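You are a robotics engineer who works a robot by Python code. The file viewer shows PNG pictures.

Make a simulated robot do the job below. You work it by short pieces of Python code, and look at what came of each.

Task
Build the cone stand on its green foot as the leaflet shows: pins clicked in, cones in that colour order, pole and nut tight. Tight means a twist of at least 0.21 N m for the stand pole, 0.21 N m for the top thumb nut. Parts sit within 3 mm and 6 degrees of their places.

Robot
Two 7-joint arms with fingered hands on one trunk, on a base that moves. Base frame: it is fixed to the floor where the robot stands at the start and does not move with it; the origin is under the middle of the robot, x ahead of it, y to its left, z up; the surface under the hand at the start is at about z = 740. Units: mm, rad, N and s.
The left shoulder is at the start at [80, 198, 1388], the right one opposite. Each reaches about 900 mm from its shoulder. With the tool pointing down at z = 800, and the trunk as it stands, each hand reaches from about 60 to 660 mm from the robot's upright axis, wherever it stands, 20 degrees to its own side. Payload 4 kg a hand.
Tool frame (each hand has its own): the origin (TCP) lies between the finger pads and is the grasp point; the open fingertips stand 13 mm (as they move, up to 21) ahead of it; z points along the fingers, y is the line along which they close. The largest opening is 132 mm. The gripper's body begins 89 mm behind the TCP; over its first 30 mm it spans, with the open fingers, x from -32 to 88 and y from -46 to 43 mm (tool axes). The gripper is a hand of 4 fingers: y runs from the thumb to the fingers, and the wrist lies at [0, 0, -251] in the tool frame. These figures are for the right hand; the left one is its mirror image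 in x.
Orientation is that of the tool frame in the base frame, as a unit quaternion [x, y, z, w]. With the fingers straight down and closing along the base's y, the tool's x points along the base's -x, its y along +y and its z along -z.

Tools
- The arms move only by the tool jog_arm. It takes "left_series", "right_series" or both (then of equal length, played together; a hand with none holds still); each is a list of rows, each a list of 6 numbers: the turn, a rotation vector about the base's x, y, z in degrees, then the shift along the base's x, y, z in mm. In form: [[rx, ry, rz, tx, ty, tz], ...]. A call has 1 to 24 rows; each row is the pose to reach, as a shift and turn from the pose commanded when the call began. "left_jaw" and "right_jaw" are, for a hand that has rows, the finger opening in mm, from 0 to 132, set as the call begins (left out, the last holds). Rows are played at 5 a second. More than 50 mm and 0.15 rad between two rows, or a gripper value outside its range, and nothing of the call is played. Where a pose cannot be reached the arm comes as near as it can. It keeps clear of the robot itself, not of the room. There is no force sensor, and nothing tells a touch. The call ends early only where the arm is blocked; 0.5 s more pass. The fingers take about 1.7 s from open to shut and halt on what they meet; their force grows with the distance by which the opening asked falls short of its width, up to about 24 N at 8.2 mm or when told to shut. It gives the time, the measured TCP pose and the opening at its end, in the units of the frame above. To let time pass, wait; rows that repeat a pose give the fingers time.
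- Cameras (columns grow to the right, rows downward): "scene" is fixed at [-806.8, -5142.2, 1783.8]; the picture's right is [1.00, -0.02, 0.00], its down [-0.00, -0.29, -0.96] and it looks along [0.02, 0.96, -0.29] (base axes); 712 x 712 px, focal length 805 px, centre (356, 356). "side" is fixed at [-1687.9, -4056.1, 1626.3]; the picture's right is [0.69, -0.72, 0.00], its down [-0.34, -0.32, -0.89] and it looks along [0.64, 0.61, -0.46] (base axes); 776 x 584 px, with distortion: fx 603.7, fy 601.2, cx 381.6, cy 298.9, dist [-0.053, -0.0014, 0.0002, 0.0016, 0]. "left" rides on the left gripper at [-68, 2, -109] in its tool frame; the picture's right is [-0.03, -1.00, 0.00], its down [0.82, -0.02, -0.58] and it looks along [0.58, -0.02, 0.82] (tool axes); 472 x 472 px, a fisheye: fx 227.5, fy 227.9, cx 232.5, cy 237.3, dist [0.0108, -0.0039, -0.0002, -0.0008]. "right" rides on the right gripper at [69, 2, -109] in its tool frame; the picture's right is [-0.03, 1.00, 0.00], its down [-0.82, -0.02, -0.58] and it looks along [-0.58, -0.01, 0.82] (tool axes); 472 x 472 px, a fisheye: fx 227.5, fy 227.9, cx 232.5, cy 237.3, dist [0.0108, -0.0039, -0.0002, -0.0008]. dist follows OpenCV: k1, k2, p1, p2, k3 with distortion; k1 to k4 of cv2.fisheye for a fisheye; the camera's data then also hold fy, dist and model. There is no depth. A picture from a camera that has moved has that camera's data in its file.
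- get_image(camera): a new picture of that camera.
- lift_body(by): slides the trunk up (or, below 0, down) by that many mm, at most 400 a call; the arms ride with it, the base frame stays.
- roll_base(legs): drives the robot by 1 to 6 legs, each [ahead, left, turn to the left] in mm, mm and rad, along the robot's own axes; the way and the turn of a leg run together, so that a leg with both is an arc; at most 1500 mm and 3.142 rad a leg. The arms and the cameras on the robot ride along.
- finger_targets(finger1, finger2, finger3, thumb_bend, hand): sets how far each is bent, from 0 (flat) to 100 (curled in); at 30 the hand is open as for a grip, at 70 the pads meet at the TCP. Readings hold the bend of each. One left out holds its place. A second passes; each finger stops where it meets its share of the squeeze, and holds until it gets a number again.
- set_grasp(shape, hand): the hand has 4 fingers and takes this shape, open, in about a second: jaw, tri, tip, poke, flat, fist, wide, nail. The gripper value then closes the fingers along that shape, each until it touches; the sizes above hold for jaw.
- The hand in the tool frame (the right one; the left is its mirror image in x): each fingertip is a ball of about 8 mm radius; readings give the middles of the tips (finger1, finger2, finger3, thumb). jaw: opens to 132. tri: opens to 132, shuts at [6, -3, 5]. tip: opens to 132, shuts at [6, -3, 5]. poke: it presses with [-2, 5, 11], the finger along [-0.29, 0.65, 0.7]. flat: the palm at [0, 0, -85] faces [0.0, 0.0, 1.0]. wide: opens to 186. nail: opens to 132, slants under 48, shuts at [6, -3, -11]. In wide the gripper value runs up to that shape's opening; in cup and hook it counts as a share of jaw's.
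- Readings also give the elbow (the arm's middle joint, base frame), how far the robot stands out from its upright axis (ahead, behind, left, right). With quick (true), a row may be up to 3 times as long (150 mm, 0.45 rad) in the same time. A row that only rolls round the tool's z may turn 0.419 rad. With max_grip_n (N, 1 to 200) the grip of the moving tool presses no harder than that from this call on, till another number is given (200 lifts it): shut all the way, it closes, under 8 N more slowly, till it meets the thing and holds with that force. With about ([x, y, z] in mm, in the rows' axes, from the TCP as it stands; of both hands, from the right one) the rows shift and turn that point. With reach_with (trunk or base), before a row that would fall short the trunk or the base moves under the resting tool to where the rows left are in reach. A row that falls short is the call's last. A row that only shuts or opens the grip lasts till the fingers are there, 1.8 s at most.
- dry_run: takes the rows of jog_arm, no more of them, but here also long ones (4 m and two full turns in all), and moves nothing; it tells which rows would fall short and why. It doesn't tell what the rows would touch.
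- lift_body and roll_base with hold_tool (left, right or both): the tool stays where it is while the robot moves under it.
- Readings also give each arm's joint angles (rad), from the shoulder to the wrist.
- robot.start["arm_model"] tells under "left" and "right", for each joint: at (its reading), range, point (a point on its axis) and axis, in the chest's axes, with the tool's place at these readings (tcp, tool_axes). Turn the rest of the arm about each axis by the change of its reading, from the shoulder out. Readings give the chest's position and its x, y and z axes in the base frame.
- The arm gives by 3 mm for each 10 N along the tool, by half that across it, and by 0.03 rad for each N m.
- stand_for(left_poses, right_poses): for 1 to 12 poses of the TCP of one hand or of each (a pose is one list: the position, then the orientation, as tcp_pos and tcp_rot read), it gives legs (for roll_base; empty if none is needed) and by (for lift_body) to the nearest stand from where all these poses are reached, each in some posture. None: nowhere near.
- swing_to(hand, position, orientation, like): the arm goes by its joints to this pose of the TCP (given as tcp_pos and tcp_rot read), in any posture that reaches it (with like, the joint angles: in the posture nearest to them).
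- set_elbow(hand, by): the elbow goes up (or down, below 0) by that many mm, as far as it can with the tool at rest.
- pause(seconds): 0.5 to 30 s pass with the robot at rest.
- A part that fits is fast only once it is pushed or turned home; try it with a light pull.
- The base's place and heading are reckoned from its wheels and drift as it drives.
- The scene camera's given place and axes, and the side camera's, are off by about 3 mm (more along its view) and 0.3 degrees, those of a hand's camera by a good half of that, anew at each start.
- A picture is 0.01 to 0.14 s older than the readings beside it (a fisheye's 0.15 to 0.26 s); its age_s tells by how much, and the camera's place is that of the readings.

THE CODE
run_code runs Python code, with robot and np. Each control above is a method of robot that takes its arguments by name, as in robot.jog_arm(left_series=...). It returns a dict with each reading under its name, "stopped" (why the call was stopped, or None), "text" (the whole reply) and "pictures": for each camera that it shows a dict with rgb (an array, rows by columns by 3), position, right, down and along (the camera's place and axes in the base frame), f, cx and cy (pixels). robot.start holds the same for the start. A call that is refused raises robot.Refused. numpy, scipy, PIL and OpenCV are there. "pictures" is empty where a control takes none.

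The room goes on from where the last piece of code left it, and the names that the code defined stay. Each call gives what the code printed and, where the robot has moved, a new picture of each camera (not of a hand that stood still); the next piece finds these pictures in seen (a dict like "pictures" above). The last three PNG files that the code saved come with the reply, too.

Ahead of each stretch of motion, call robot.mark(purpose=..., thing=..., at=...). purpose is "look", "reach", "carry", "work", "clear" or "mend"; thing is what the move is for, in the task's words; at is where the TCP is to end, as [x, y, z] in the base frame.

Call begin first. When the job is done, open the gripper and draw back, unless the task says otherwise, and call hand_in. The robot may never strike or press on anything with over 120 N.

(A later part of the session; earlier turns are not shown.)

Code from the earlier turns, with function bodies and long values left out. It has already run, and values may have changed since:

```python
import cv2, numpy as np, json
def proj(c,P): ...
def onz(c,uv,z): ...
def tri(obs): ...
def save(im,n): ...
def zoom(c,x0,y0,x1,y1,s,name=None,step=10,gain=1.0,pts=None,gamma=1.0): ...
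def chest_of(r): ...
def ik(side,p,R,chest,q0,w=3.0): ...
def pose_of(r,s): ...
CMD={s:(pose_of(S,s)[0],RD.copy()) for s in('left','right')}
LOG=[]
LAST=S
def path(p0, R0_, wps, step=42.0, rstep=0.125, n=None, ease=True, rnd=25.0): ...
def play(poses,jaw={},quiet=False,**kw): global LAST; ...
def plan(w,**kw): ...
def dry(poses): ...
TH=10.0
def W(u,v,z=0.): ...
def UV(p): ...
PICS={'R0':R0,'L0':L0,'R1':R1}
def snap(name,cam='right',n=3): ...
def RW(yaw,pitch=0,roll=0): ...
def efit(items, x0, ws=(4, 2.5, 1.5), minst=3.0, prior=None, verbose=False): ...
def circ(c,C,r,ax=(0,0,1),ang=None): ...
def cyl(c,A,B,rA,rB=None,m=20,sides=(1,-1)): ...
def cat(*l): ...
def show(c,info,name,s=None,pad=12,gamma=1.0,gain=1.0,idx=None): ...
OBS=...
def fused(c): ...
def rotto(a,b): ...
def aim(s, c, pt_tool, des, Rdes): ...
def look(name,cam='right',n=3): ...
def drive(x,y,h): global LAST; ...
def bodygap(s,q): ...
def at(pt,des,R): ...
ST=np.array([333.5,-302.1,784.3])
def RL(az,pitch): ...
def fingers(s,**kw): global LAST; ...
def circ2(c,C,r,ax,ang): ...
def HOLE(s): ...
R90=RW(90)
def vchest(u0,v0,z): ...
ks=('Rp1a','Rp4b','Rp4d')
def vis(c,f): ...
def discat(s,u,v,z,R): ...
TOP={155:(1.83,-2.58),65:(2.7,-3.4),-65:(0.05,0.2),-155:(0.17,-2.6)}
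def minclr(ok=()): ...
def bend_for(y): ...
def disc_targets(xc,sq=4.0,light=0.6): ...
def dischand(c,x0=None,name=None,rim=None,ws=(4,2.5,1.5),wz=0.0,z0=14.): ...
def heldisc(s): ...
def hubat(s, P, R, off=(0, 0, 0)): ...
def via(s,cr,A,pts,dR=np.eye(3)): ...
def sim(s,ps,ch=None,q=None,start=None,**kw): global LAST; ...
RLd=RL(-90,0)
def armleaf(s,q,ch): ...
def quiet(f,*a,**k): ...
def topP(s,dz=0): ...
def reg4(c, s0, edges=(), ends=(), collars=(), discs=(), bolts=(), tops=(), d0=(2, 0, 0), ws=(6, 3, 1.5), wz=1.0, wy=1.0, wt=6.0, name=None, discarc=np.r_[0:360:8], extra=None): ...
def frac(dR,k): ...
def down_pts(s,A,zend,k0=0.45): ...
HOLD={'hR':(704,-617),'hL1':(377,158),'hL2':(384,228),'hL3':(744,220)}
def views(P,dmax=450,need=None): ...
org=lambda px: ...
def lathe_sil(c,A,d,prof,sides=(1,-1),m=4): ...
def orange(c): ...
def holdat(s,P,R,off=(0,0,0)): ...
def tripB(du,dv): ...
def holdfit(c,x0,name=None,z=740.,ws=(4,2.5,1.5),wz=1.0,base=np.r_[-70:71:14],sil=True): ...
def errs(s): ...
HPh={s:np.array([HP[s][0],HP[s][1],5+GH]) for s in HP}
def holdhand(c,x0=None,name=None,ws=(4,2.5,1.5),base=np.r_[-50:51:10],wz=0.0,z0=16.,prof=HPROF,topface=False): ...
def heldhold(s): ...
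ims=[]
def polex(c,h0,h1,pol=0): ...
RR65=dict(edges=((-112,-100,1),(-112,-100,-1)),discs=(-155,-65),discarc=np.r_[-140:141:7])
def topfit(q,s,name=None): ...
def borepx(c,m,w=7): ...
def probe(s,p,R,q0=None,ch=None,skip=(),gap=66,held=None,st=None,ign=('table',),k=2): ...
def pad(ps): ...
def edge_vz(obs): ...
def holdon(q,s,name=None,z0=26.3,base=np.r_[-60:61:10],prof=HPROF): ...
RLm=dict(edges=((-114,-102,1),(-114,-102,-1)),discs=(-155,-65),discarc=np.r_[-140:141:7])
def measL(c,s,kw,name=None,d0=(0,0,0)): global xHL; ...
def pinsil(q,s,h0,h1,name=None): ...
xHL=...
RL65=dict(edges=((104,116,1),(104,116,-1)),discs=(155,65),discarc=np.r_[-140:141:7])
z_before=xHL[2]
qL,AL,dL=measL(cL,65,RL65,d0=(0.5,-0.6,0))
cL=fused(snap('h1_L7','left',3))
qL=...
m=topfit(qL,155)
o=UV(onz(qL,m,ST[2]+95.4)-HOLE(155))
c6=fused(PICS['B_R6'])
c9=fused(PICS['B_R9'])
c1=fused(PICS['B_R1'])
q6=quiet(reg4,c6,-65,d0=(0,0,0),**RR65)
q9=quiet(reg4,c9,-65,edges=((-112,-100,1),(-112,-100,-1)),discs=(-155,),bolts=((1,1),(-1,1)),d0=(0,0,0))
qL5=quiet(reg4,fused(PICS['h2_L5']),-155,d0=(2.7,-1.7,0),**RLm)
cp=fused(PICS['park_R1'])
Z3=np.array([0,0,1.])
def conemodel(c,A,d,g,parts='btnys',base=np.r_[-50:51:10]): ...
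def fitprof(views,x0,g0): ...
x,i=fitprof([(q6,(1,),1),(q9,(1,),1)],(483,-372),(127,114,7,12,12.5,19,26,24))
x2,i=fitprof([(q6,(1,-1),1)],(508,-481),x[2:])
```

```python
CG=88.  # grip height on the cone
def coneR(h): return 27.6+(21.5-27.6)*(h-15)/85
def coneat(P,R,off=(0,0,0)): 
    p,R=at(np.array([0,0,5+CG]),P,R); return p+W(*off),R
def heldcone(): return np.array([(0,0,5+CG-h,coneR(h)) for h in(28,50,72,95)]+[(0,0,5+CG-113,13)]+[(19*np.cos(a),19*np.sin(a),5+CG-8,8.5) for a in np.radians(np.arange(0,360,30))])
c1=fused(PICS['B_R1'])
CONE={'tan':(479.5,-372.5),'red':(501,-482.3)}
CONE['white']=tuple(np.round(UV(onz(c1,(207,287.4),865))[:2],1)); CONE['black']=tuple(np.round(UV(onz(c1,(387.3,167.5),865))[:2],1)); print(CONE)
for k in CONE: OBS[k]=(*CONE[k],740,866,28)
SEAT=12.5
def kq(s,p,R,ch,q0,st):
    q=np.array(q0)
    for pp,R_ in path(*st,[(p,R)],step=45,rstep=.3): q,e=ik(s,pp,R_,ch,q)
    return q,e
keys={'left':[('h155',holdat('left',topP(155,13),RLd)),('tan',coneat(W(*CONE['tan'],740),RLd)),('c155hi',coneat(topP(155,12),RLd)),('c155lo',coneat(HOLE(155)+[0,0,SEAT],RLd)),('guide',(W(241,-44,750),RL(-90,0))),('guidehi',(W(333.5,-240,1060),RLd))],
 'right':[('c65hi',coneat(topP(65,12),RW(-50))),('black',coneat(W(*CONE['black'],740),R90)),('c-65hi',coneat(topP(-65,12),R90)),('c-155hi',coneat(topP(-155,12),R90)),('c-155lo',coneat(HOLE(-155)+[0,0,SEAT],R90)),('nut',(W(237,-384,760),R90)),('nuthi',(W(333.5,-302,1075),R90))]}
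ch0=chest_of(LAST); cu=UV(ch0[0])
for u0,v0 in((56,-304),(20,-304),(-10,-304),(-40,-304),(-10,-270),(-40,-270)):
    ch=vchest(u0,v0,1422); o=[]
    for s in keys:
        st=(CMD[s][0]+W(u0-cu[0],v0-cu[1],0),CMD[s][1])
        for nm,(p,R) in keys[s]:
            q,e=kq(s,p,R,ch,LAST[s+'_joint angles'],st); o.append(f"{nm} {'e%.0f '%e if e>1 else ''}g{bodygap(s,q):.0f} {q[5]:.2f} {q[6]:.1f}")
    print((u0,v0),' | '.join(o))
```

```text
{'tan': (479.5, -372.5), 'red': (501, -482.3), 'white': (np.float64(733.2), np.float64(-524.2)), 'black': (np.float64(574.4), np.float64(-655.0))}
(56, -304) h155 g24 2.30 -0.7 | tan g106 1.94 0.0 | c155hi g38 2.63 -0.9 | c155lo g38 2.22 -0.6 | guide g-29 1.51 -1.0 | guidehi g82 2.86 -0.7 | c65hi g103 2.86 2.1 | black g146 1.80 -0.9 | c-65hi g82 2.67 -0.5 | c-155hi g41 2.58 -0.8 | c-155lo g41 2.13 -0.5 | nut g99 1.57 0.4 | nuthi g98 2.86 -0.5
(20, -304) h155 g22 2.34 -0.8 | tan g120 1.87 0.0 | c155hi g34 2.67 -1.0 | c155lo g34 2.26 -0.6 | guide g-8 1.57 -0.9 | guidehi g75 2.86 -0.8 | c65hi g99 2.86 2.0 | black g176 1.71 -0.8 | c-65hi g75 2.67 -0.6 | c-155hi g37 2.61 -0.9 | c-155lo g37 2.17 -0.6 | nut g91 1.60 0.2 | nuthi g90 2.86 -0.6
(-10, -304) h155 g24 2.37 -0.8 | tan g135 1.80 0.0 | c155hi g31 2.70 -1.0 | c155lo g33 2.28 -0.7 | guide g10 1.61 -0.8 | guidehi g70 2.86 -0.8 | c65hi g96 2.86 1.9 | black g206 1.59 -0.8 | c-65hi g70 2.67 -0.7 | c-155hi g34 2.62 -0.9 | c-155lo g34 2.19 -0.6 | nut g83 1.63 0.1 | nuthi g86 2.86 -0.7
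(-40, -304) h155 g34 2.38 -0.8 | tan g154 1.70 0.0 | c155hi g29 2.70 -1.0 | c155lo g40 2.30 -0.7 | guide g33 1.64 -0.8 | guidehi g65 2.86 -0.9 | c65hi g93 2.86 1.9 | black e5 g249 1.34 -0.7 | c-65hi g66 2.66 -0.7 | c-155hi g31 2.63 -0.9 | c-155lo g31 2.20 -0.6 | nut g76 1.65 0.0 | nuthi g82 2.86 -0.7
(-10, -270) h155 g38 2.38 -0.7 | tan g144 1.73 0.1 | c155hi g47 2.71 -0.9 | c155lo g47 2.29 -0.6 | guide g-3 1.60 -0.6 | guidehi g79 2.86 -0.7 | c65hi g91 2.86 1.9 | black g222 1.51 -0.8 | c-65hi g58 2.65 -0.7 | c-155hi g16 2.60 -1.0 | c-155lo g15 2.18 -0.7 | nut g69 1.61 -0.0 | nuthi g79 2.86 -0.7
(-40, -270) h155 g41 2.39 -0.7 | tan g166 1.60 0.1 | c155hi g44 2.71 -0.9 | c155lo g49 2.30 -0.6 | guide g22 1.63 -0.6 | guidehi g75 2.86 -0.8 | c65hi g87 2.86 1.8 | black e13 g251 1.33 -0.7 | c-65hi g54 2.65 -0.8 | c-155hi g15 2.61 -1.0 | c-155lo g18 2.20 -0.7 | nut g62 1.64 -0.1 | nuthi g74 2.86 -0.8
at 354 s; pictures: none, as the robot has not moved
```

```python
s0=robot.start['pictures']['scene']; s1=robot.get_image(camera='scene')['pictures']['scene']
P=np.array([W(*CONE[k],865) for k in CONE])
save(np.hstack([zoom(s0,500,230,660,310,5,pts=proj(s0,P),step=0),zoom(s1,500,230,660,310,5,pts=proj(s1,P),step=0)]),'a.png')
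for nm in('B_R5','park_R1'):
    c=fused(PICS[nm]); print(nm,proj(c,W(*CONE['black'],865)))
NEAR2=(0,-304); ch=vchest(*NEAR2,1422)
st=(CMD['right'][0]+W(NEAR2[0]-cu[0],NEAR2[1]-cu[1],0),CMD['right'][1])
OBS['h155']=(334,-147,808,851,17)
for yaw in(-60,-70,-80,-90,-100):
    print(yaw,' | '.join(probe('right',*coneat(P,RW(yaw)),ch=ch,st=st,gap=34,skip=('p65','h65','disc65'),k=3) for P in(topP(65,12),HOLE(65)+[0,0,SEAT])))
```

```text
B_R5 [221.75432441 229.32241955]
park_R1 [154.65578822 227.39000038]
-60 e0 g97 j6 2.86 j7 2.12 hand/pole 20 hand/p155 107 arm/pole 113 | e0 g97 j6 2.30 j7 2.57 hand/pole 13 hand/p155 48 hand/h155 49
-70 e0 g97 j6 2.86 j7 2.29 hand/pole 27 hand/p155 109 arm/pole 113 | e0 g97 j6 2.31 j7 2.75 hand/pole 10 hand/h155 52 arm/pole 53
-80 e0 g97 j6 2.86 j7 2.47 hand/pole 32 hand/p155 111 arm/pole 113 | e0 g97 j6 2.31 j7 2.92 hand/pole 7 arm/pole 53 hand/h155 56
-90 e0 g97 j6 2.86 j7 2.64 hand/pole 36 arm/pole 113 hand/p155 114 | e8 g103 j6 2.41 j7 3.00 hand/pole 5 arm/pole 52 hand/h155 60
-100 e0 g97 j6 2.29 j7 -3.00 hand/pole 31 hand/p155 112 hand/h155 132 | e0 g97 j6 2.07 j7 -2.87 hand/pole 7 hand/h155 56 hand/p155 59
at 354 s; pictures: a.png
```

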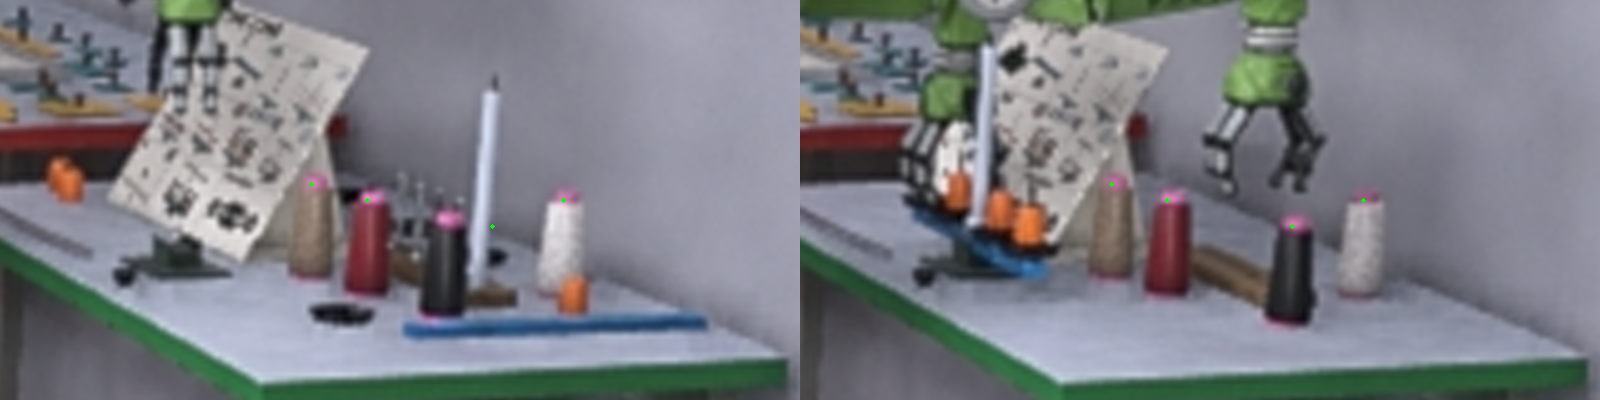

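```python
Pa=W(539,-620,855); Pb=W(574,-655,855)
def pinkat(c,P,w=2):
    m=proj(c,P); x,y=int(round(m[0])),int(round(m[1])); 
    if not(5<x<c['rgb'].shape[1]-5 and 5<y<c['rgb'].shape[0]-5): return None
    g=c['rgb'][y-w:y+w+1,x-w:x+w+1].astype(int); return int(((g[...,0]+g[...,2])/2-g[...,1]).max())
o=[]
for r in LOG:
    p=r.get('pictures') or {}
    if 'scene' in p: o.append((r['time'],pinkat(p['scene'],Pa,3),pinkat(p['scene'],Pb,3)))
print(len(o),o)
o=[]
for k,c in PICS.items():
    try: q=fused(c)
    except Exception: continue
    a,b=proj(q,Pa),proj(q,Pb)
    if np.hypot(a[0]-235,a[1]-237)<228 and np.hypot(b[0]-235,b[1]-237)<228 and max(a[1],b[1])<365: o.append((k,c['rd']['time'],pinkat(q,Pa,3),pinkat(q,Pb,3)))
print(o)
```

```text
0 []
[('R2', 8.1, -1, -1), ('R3', 10.9, 79, -4), ('R7', 21.3, 1, 1), ('R13', 36.4, 4, 73), ('R14', 37.8, 6, 24), ('R15', 38.3, 6, 16), ('R16', 41.4, 6, 15), ('R17', 43.7, 6, 26), ('R25', 71.7, 2, 86), ('R27', 86.1, 2, 87), ('R28', 100.0, 2, 85), ('R29', 114.1, 4, 88), ('R33a', 132.3, 0, 1), ('R33', 132.8, 0, 1), ('R34', 134.6, 2, 1), ('L35', 140.2, 74, 79), ('L36', 142.0, 72, 79), ('L37', 144.6, 61, 78), ('L38', 147.3, 70, 70), ('L39', 149.4, 62, 72), ('Rp4_0', 211.7, 3, 79), ('Lp4_0', 211.7, 1, 17), ('Ld1a', 233.0, 8, 41), ('Ld1j', 248.9, 8, 48), ('Ld3_0', 253.4, 2, 69), ('Ld3_1', 257.2, 3, 57), ('Ld3d', 268.1, 2, 64), ('B_R1', 295.4, 4, 75), ('B_R5', 307.7, 23, 23), ('h2_L5', 333.2, 1, 1), ('park_R1', 333.2, 6, 94), ('h2_L6', 334.9, 2, 1)]
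at 354 s; pictures: none, as the robot has not moved
```

```python
ks=[k for k,c in PICS.items() if 7<c['rd']['time']<39 and c['side']=='right']; print([(k,PICS[k]['rd']['time']) for k in ks])
ims=[]
for k in ks[:12]:
    q=fused(PICS[k]); im=q['rgb'].astype(np.uint8).copy()
    for P,col in((Pa,(0,255,0)),(Pb,(255,255,0))):
        m=proj(q,P+[0,0,10]); cv2.circle(im,(int(m[0]),int(m[1])),3,col,-1)
    cv2.putText(im,f"{k} {PICS[k]['rd']['time']}",(5,20),0,0.6,(255,255,255),2); ims.append(im)
while len(ims)%4: ims.append(ims[0]*0)
save(np.vstack([np.hstack(ims[i:i+4]) for i in range(0,len(ims),4)]),'a.png')
for r in LOG:
    if r['time']<39: print(r['time'],np.round(UV(np.array(r['right_tcp_pos']))),r['right_finger_gap'],r['stopped'])
```

```text
Traceback (most recent call last):
  File "code212", line 1, in <module>
    ks=[k for k,c in PICS.items() if 7<c['rd']['time']<39 and c['side']=='right']; print([(k,PICS[k]['rd']['time']) for k in ks])
                                       ~^^^^^^
KeyError: 'rd'
at 354 s; pictures: none, as the robot has not moved
```

```python
ks=[k for k,c in PICS.items() if 'rd' in c and 7<c['rd']['time']<39 and c['side']=='right']; print([(k,PICS[k]['rd']['time']) for k in ks])
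ims=[]
for k in ks[:12]:
    q=fused(PICS[k]); im=q['rgb'].astype(np.uint8).copy()
    for P,col in((Pa,(0,255,0)),(Pb,(255,255,0))):
        m=proj(q,P+[0,0,10]); cv2.circle(im,(int(m[0]),int(m[1])),3,col,-1)
    cv2.putText(im,f"{k} {PICS[k]['rd']['time']}",(5,20),0,0.6,(255,255,255),2); ims.append(im)
while len(ims)%4: ims.append(ims[0]*0)
save(np.vstack([np.hstack(ims[i:i+4]) for i in range(0,len(ims),4)]),'a.png')
for r in LOG:
    if r['time']<39: print(r['time'],np.round(UV(np.array(r['right_tcp_pos']))),r['right_finger_gap'],r['stopped'])
```

```text
[('R2', 8.1), ('R3', 10.9), ('R4', 14.7), ('R5', 17.2), ('R6', 18.5), ('R7', 21.3), ('R8', 26.1), ('R9', 27.3), ('R10', 29.0), ('R11', 29.5), ('R12', 33.2), ('R13', 36.4), ('R14', 37.8), ('R15', 38.3)]
0.8 [ 317. -333.  965.] 131.8 stopped in row 2 (right hand): the arm was blocked (arm near the robot's body); the commanded pose is now the measured one
4.2 [363. -90. 962.] 131.8 None
8.1 [ 328. -265.  979.] 131.8 None
10.9 [ 485. -522.  979.] 131.8 None
12.1 [ 484. -521.  925.] 131.8 None
14.7 [ 687. -712.  802.] 51.7 None
15.9 [ 693. -708.  755.] 51.7 None
17.2 [ 693. -708.  755.] 26.9 None
18.5 [ 686. -706.  802.] 27.6 None
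21.3 [ 486. -588.  915.] 27.6 stopped in row 10 (right hand): the arm was blocked (arm near the robot's body); the commanded pose is now the measured one
26.1 [ 333. -240.  833.] 27.6 None
27.3 [ 335. -241.  814.] 27.6 None
29.0 [ 335. -241.  784.] 27.6 None
29.5 [ 335. -240.  783.] 27.9 None
30.8 [ 336. -240.  782.] 55.7 None
32.3 [ 335. -240.  861.] 55.7 None
33.2 [ 335. -240.  862.] 124.3 None
36.4 [ 609. -536. 1048.] 36.0 None
37.8 [ 618. -560.  976.] 36.2 None
38.8 [ 616. -561.  975.] 36.2 None
at 354 s; pictures: a.png
```

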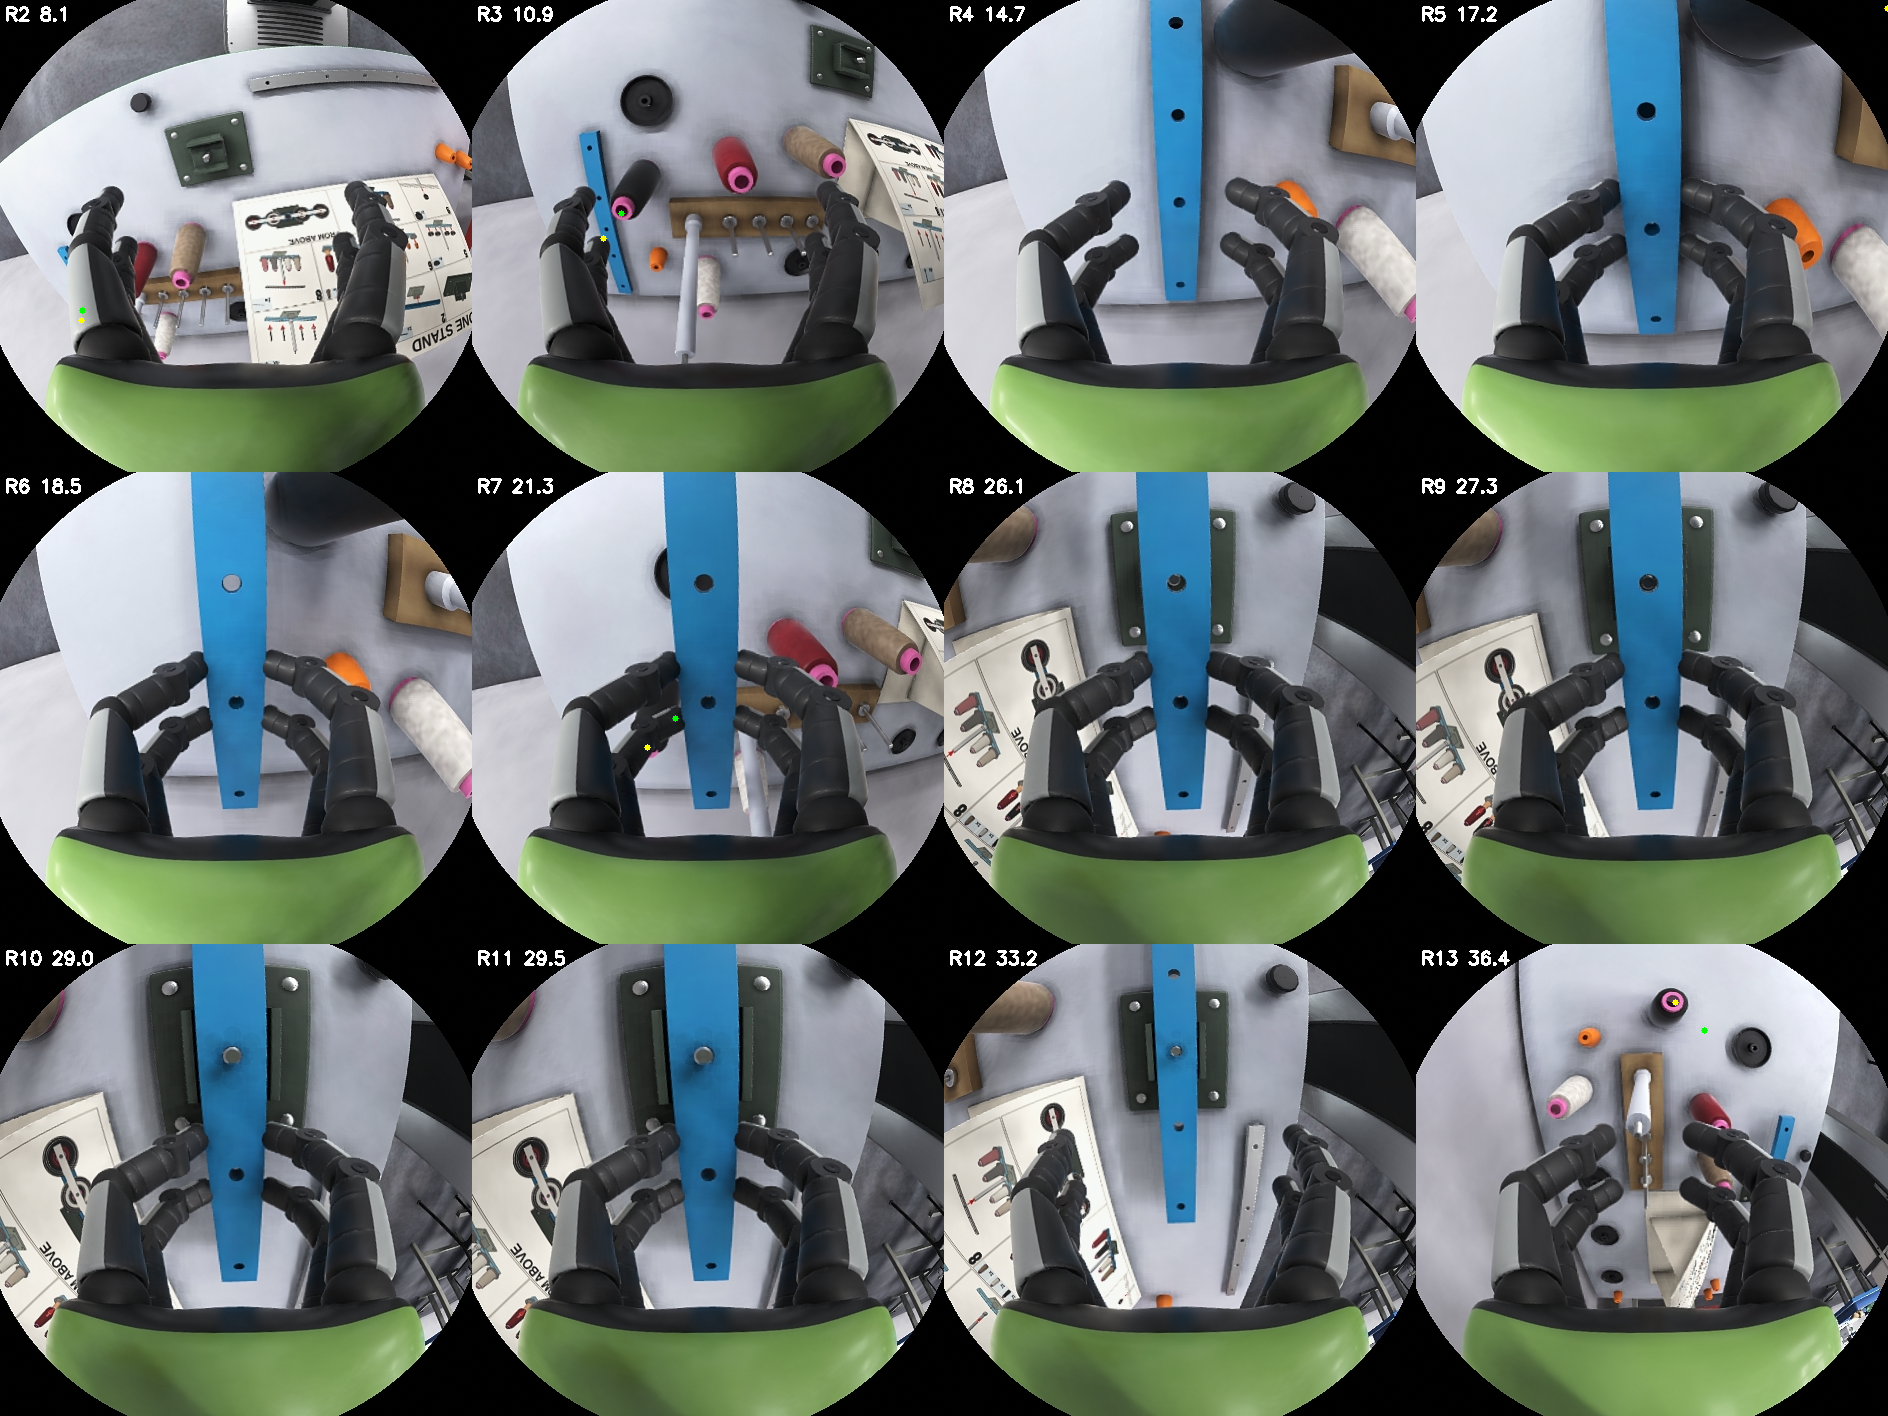

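```python
ims=[]
for k in('R4','R6'):
    q=fused(PICS[k]); pts=np.vstack([circ(q,W(574,-655,745),27)[0],circ(q,W(539,-620,745),27)[0][::2]])
    ims.append(zoom(q,240,0,440,120,4,pts=pts,gamma=.6))
save(np.hstack(ims),'a.png')
q=fused(PICS['R3']); print(UV(onz(q,borepx(q,(152,208),4),865)), UV(onz(q,borepx(q,(268,181),4),865)),UV(onz(q,borepx(q,(361,166),4),865)))
```

```text
[ 532.00027518 -616.93223434  865.        ] [ 504.47292641 -484.73896105  865.        ] [ 482.39383704 -376.99677786  865.        ]
at 354 s; pictures: a.png
```

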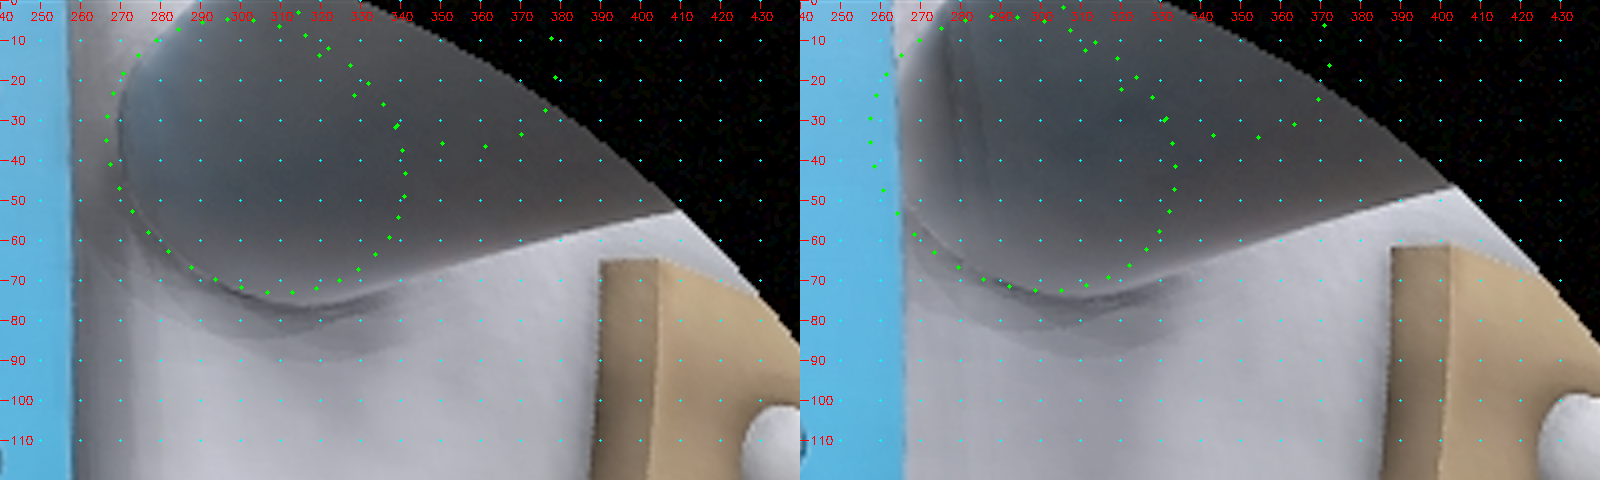

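```python
del OBS['h155']
FARC=(200,-153); cu=UV(np.array(LAST['chest position'])); du,dv=FARC[0]-cu[0],FARC[1]-cu[1]; print(cu,du,dv)
pl,Rl=CMD['left']; pr,Rr=CMD['right']; RWw=RW(-10)
wl=[(pl+[0,0,88],Rl),(W(420,-170,955),RLd),(W(495,-90,1042),RLd),(W(738-du,232-dv,1052),RLd)]
wr=[(W(731-du,-524-dv,925),RWw)]
ps=plan({'right':wr,'left':wl},step=41,rnd=25,rstep=0.135); ok=True; qs={}
for s in ps:
    qs[s],g=sim(s,ps[s],gap=60,skip=('h65','p65','disc65')); ok&=(g>3 and minclr()>8)
# during the drive, and the way down
for t in(0.33,0.66,1.0):
    ch=vchest(cu[0]+t*du,cu[1]+t*dv,1422)
    for s in ps:
        p,R=ps[s][-1]; p=p+W(t*du,t*dv,0); print(t,s,probe(s,p,R,q0=qs[s],ch=ch,st=(p,R),gap=60,k=3))
for s,g in(('left',holdat('left',W(*HOLD['hL3'],740),RLd)),('right',coneat(W(*CONE['white'],740),RWw))):
    p,R=ps[s][-1]; st=(p+W(du,dv,0),R); pp=path(*st,[g]); q,_=sim(s,pp,ch=ch,q=qs[s],start=st,gap=60,skip=('hL3','white'))
    print(armleaf(s,q,ch))
t=dry(ps); print(t[:30],ok)
```

```text
[  56.72536086 -304.27284374 1421.4       ] 143.27463913544938 151.27284373533325
right body gap [89, 94, 99, 104, 109, 114, 120, 125, 130, 135, 140, 146, 151, 153]
rows 14 clear: [('hand/black', 40, 1), ('hand/red', 132, 7), ('hand/white', 139, 13), ('hand/rack3', 156, 11), ('hand/table', 165, 0), ('hand/wall', 207, 13)]
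qmin [ 0.36 -0.11  0.41  1.08  2.35  2.2  -1.2   0.  ] qmax [0.47 0.28 0.74 1.15 2.36 2.24 0.6  0.01] end [0.36 0.28 0.41 1.08 2.36 2.2  0.6  0.  ]
left body gap [73, 74, 66, 54, 43, 31, 21, 18, 31, 53, 77, 102, 130, 142]
rows 14 clear: [('hand/disc155', 23, 0), ('hand/leaf', 25, 10), ('hand/pole', 29, 0), ('hand/p155', 45, 3), ('hand/footblock', 55, 0), ('arm/pole', 60, 0)]
qmin [-0.5  -0.6   0.29  0.83  1.9   2.04 -1.44  0.01] qmax [ 0.39  0.2   1.28  1.97  2.47  2.81 -0.18  0.04] end [ 0.39  0.2   0.93  0.83  2.09  2.58 -1.44  0.01]
0.33 right e0 g153 j6 2.20 j7 0.60 hand/black 47 hand/white 82 hand/red 135
0.33 left e0 g142 j6 2.58 j7 -1.44 hand/leaf 35 hand/wall 135 arm/wall 165
0.66 right e0 g153 j6 2.20 j7 0.60 hand/white 46 hand/black 78 hand/wall 113
0.66 left e0 g142 j6 2.58 j7 -1.44 hand/leaf 74 hand/wall 88 arm/wall 118
1.0 right e0 g153 j6 2.20 j7 0.60 hand/white 48 hand/wall 64 arm/wall 76
1.0 left e0 g142 j6 2.58 j7 -1.44 hand/wall 39 arm/wall 69 hand/leaf 134
left body gap [143, 145, 148, 153, 160, 170, 185, 212, 236]
rows 9 clear: [('hand/table', 3, 8), ('hand/wall', 36, 8), ('arm/leaf', 49, 7), ('arm/wall', 66, 7), ('hand/leaf', 113, 2), ('arm/table', 226, 8)]
qmin [ 0.39  0.21 -0.2   0.33  2.15  1.17 -1.38  0.01] qmax [ 0.39  0.87  0.86  0.91  2.82  2.51 -0.71  2.83] end [ 0.39  0.87 -0.2   0.33  2.82  1.17 -0.71  2.83]
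59.88342197234162
right body gap [156, 161, 169, 173]
rows 4 clear: [('hand/wall', 62, 3), ('arm/wall', 74, 3), ('hand/rack3', 77, 3), ('hand/table', 80, 3), ('hand/rack', 99, 3), ('hand/black', 110, 3)]
qmin [0.36 0.29 0.18 0.9  2.41 1.79 0.65 0.01] qmax [0.36 0.4  0.37 1.06 2.58 2.13 0.82 0.02] end [0.36 0.4  0.18 0.9  2.58 1.79 0.82 0.01]
131.77472094338054
every row is in reach
left fin True
at 354 s; pictures: scene, side
```

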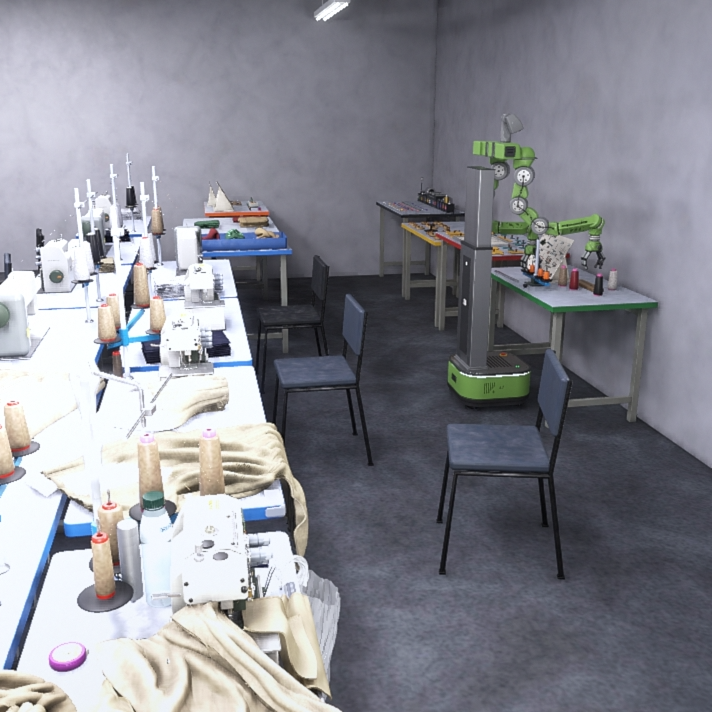

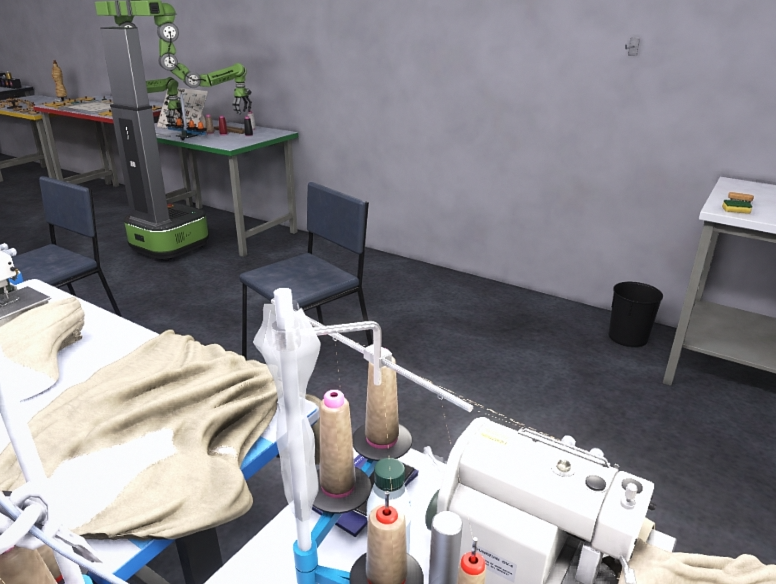

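```python
FARC=(202,-114); du,dv=FARC[0]-cu[0],FARC[1]-cu[1]
wl=[(pl+[0,0,88],Rl),(W(420,-170,955),RLd),(W(495,-90,1042),RLd),(W(737-du,232-dv,1052),RLd)]
wr=[(W(731-du,-524-dv,925),RWw)]
ps=plan({'right':wr,'left':wl},step=41,rnd=25,rstep=0.135); ok=True; qs={}
for s in ps:
    qs[s],g=sim(s,ps[s],gap=60,skip=('h65','p65','disc65')); ok&=(g>3 and minclr()>8)
ch=vchest(*FARC,1422)
for s,g in(('left',holdat('left',W(*HOLD['hL3'],740),RLd)),('right',coneat(W(*CONE['white'],740),RWw))):
    p,R=ps[s][-1]; st=(p+W(du,dv,0),R); pp=path(*st,[g]); q,_=sim(s,pp,ch=ch,q=qs[s],start=st,gap=60,skip=('hL3','white'))
    ok&=minclr(('table',))>15 and q[3]>0.45
t=dry(ps); print(t[:30],ok)
if ok and t.startswith('every row'):
    robot.mark(purpose='reach',thing='fourth orange holder and white cone',at=W(742,234,757).tolist())
    r=play(ps,jaw={'right':60})
    if not r['stopped']:
        b=W(*FARC); drive(b[0],b[1],np.radians(TH))
        print([np.round(UV(pose_of(LAST,s)[0]),1) for s in('left','right')],LAST['right_fingertips'])
        cR=look('C_R1','right'); cL=fused(snap('C_L1','left',3))
```

```text
right body gap [90, 95, 101, 107, 113, 119, 125, 131, 136, 142, 148, 154, 160, 163]
rows 14 clear: [('hand/black', 40, 1), ('hand/red', 149, 5), ('hand/table', 165, 0), ('hand/white', 166, 13), ('hand/rack3', 174, 10), ('hand/wall', 209, 13)]
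qmin [ 0.44 -0.11  0.39  1.02  2.35  2.16 -1.2   0.  ] qmax [0.47 0.33 0.74 1.14 2.39 2.24 0.55 0.01] end [0.44 0.33 0.39 1.02 2.39 2.16 0.55 0.  ]
left body gap [73, 74, 68, 57, 46, 35, 24, 18, 22, 41, 64, 90, 116, 128]
rows 14 clear: [('hand/disc155', 23, 0), ('hand/leaf', 26, 11), ('hand/pole', 29, 0), ('hand/p155', 45, 0), ('hand/footblock', 54, 0), ('arm/pole', 59, 0)]
qmin [-0.5  -0.6   0.29  0.88  1.9   2.03 -1.41  0.01] qmax [ 0.32  0.12  1.26  1.96  2.48  2.81 -0.18  0.03] end [ 0.32  0.12  0.98  0.88  2.05  2.64 -1.41  0.01]
left body gap [129, 132, 135, 140, 147, 157, 170, 190, 205]
rows 9 clear: [('hand/table', 3, 8), ('hand/wall', 36, 8), ('arm/leaf', 42, 7), ('arm/wall', 66, 8), ('hand/leaf', 113, 2), ('arm/table', 224, 8)]
qmin [ 0.32  0.13  0.    0.51  2.11  1.33 -1.35  0.01] qmax [ 0.32  0.62  0.9   0.97  2.77  2.56 -0.69  0.06] end [ 0.32  0.62  0.    0.51  2.77  1.33 -0.69  0.06]
right body gap [165, 171, 179, 184]
rows 4 clear: [('hand/wall', 62, 3), ('arm/wall', 74, 3), ('hand/rack3', 77, 3), ('hand/table', 80, 3), ('hand/rack', 99, 3), ('hand/black', 110, 3)]
qmin [0.44 0.35 0.14 0.83 2.43 1.74 0.6  0.01] qmax [0.44 0.47 0.34 1.   2.61 2.09 0.77 0.02] end [0.44 0.47 0.14 0.83 2.61 1.74 0.77 0.01]
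every row is in reach
left fin True
t 358.4 stopped None {}
right p [ 706.1 -602.7  926.9] err [ 5.2 -1.   1.9] rot err deg [ 0.    0.11 -0.23] gap 60.3 q [0.442, 0.394, 0.246, 1.117, 2.372, 2.189, 0.534] elbow [408.9, -518.5, 1156.9]
left p [ 583.4  141.8 1050.5] err [ 7.9 -2.  -1.5] rot err deg [ 0.1  -0.24 -0.02] gap 66.3 q [0.307, 0.061, 1.15, 0.709, 2.185, 2.463, -1.26] elbow [313.5, 6.1, 1234.8]
chest [112.6, -286.9, 1426.6] base [112.0, -289.1, 0.17]
t 360.8 stopped None {}
left p [ 691.2  352.8 1049.6] err [ 8.2 -1.8 -3. ] rot err deg [ 0.01 -0.16 -0.  ] gap 66.3 q [0.307, 0.059, 1.15, 0.709, 2.185, 2.464, -1.262] elbow [420.2, 211.2, 1235.6]
right p [ 813.7 -391.4  926.3] err [ 4.5 -0.6  0.7] rot err deg [-0.11  0.11 -0.19] gap 60.3 q [0.442, 0.393, 0.248, 1.119, 2.37, 2.189, 0.534] elbow [514.5, -310.2, 1158.4]
chest [220.6, -76.7, 1427.2] base [214.8, -78.8, 0.175]
chest UV [ 203.9 -113.8 1427.2]
[array([ 742. ,  227.4, 1049.6]), array([ 733.4, -526.8,  926.3])] [[17.8, 38.0, 5.8], [-18.0, 38.0, 5.3], [-18.2, -37.6, 5.3], [19.1, -39.0, 4.8]]
at 361 s; pictures: scene, right, left, side
```

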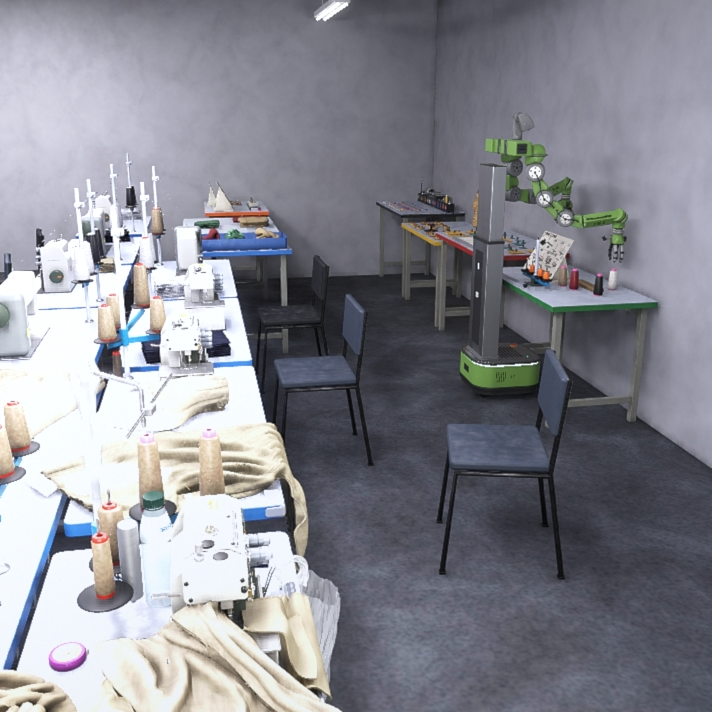

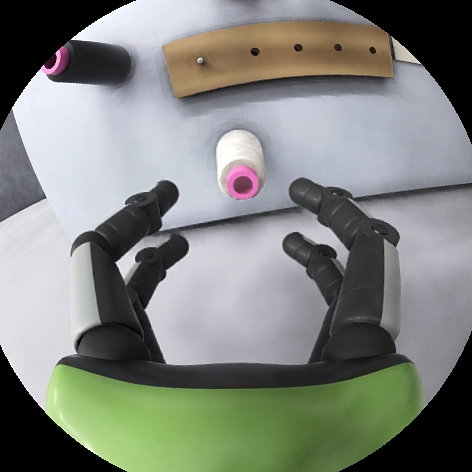

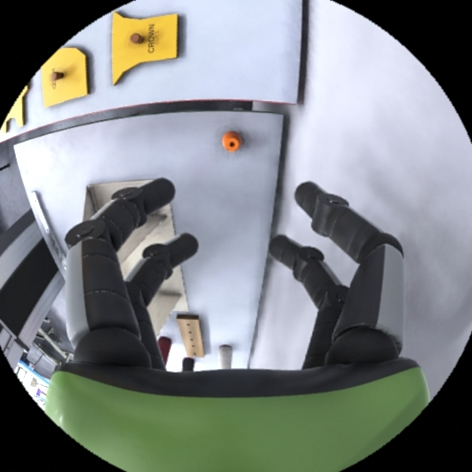

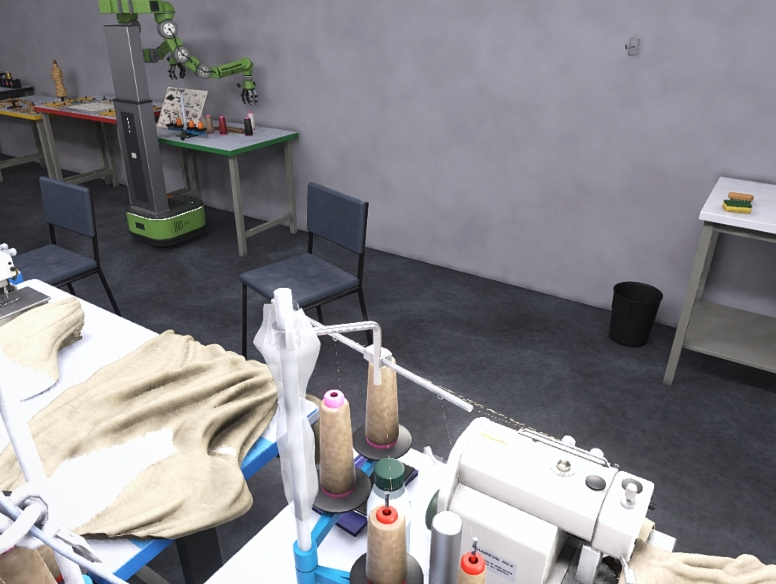

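```python
def conetop(c,A,d,arc=np.r_[0:360:15]):
    return [(c,lambda x:circ2(c,A(x)+125*d(x),7.85,d(x),np.r_[0:360:20]),0,1),(c,lambda x:circ2(c,A(x)+125*d(x),12.5,d(x),np.r_[100:261:12]),(1,-1,0),-1)]
def conefit(c,x0,name=None,z=740.,wz=3.,ws=(4,2.5,1.5)):
    A=lambda x:W(*x[:3]); d=lambda x:Z3
    x,i=efit(conetop(c,A,d),[x0[0],x0[1],z],ws=ws,prior=lambda x:[wz*(x[2]-z)]); print('cone',np.round(x,2),round(i['rms'],2),i['n'])
    if name:
        i['model'].append(cat(cyl(c,A(x)+15*Z3,A(x)+100*Z3,27.6,21.5,m=10),circ2(c,A(x),25.6,Z3,np.r_[-60:61:10]))[0]); i['edges'].append(np.zeros((0,2))); show(c,i,name)
    return x
xc=conefit(cR,UV(onz(cR,(242,184),865)),'a.png')
p=UV(onz(cL,borepx(cL,(232,143),4),780)); xh=holdfit(cL,p,'b.png',ws=(3,2,1.5))
gr=aim('right',cR,np.array([0,0,5+CG]),W(xc[0],xc[1],740),RWw); gl=aim('left',cL,HPh['left'],W(xh[0],xh[1],740),RLd)
ps=plan({'left':[(gl[0]+[0,0,110],gl[1]),(gl[0]+[0,0,22],gl[1])],'right':[(gr[0]+[0,0,50],gr[1]),gr]},step=40); ok=True
print([np.round(UV(ps[s][-1][0]),1) for s in ps])
for s in ps:
    q,g=sim(s,ps[s],gap=60,skip=('hL3','white')); ok&=(g>3 and minclr(('table',))>15)
t=dry(ps); print(t[:30],ok)
if ok and t.startswith('every row'):
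    r=play(ps)
    cR=look('C_R2','right'); cL=fused(snap('C_L2','left',3))
    xc=conefit(cR,xc,'a.png'); print('cone in tool',np.round(cR['tR'].T@(W(*xc)-cR['tp']),2))
    p=UV(onz(cL,borepx(cL,proj(cL,W(xh[0],xh[1],780)),10),780)); xh=holdfit(cL,p,'b.png',base=np.r_[-50:51:10],z=740.5,wz=8)
```

```text
cone [ 734.85 -520.23  740.  ] 0.16 [18, 14]
holder [740.06 213.79 739.79] 0.31 [18, 30, 11]
[array([732.9, 238.8, 779.3]), array([ 731.2, -517.4,  832.4])]
left body gap [117, 119, 123, 129, 138, 150, 168, 179]
rows 8 clear: [('hand/table', 26, 7), ('hand/wall', 43, 0), ('arm/leaf', 52, 7), ('arm/wall', 73, 0), ('hand/leaf', 111, 2), ('arm/table', 248, 7)]
qmin [ 0.32  0.06  0.27  0.51  2.23  1.45 -1.23  0.01] qmax [ 0.34  0.44  1.09  0.77  2.73  2.41 -0.75  0.03] end [ 0.34  0.44  0.27  0.51  2.73  1.45 -0.75  0.02]
right body gap [171, 173, 175, 177, 179, 182, 186, 188]
rows 8 clear: [('hand/wall', 64, 7), ('hand/rack3', 74, 7), ('arm/wall', 76, 7), ('hand/table', 79, 7), ('hand/rack', 95, 7), ('hand/black', 112, 7)]
qmin [0.42 0.39 0.04 0.92 2.39 1.76 0.56 0.  ] qmax [0.43 0.5  0.23 1.11 2.6  2.15 0.78 0.01] end [0.42 0.5  0.04 0.92 2.6  1.76 0.78 0.  ]
every row is in reach
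left fin True
t 363.9 stopped None {}
left p [687.5 359.1 777.8] err [ 7.2 -3.4 -1.5] rot err deg [ 0.21 -0.4   0.11] gap 66.3 q [0.325, 0.452, 0.229, 0.541, 2.728, 1.438, -0.733] elbow [444.3, 226.6, 1166.8]
right p [ 814.9 -382.8  833.6] err [ 5.  -0.3  1.2] rot err deg [-0.04  0.21 -0.32] gap 60.3 q [0.422, 0.51, 0.038, 0.915, 2.597, 1.759, 0.778] elbow [522.7, -310.1, 1157.1]
chest [219.0, -80.0, 1426.6] base [214.8, -79.0, 0.175]
cone [ 734.88 -520.78  740.1 ] 0.21 [18, 14]
cone in tool [ 0.69 -1.79 93.99]
holder [740.46 211.83 740.76] 0.59 [18, 29, 11]
at 364 s; pictures: scene, right, left, side, a.png, b.png
```

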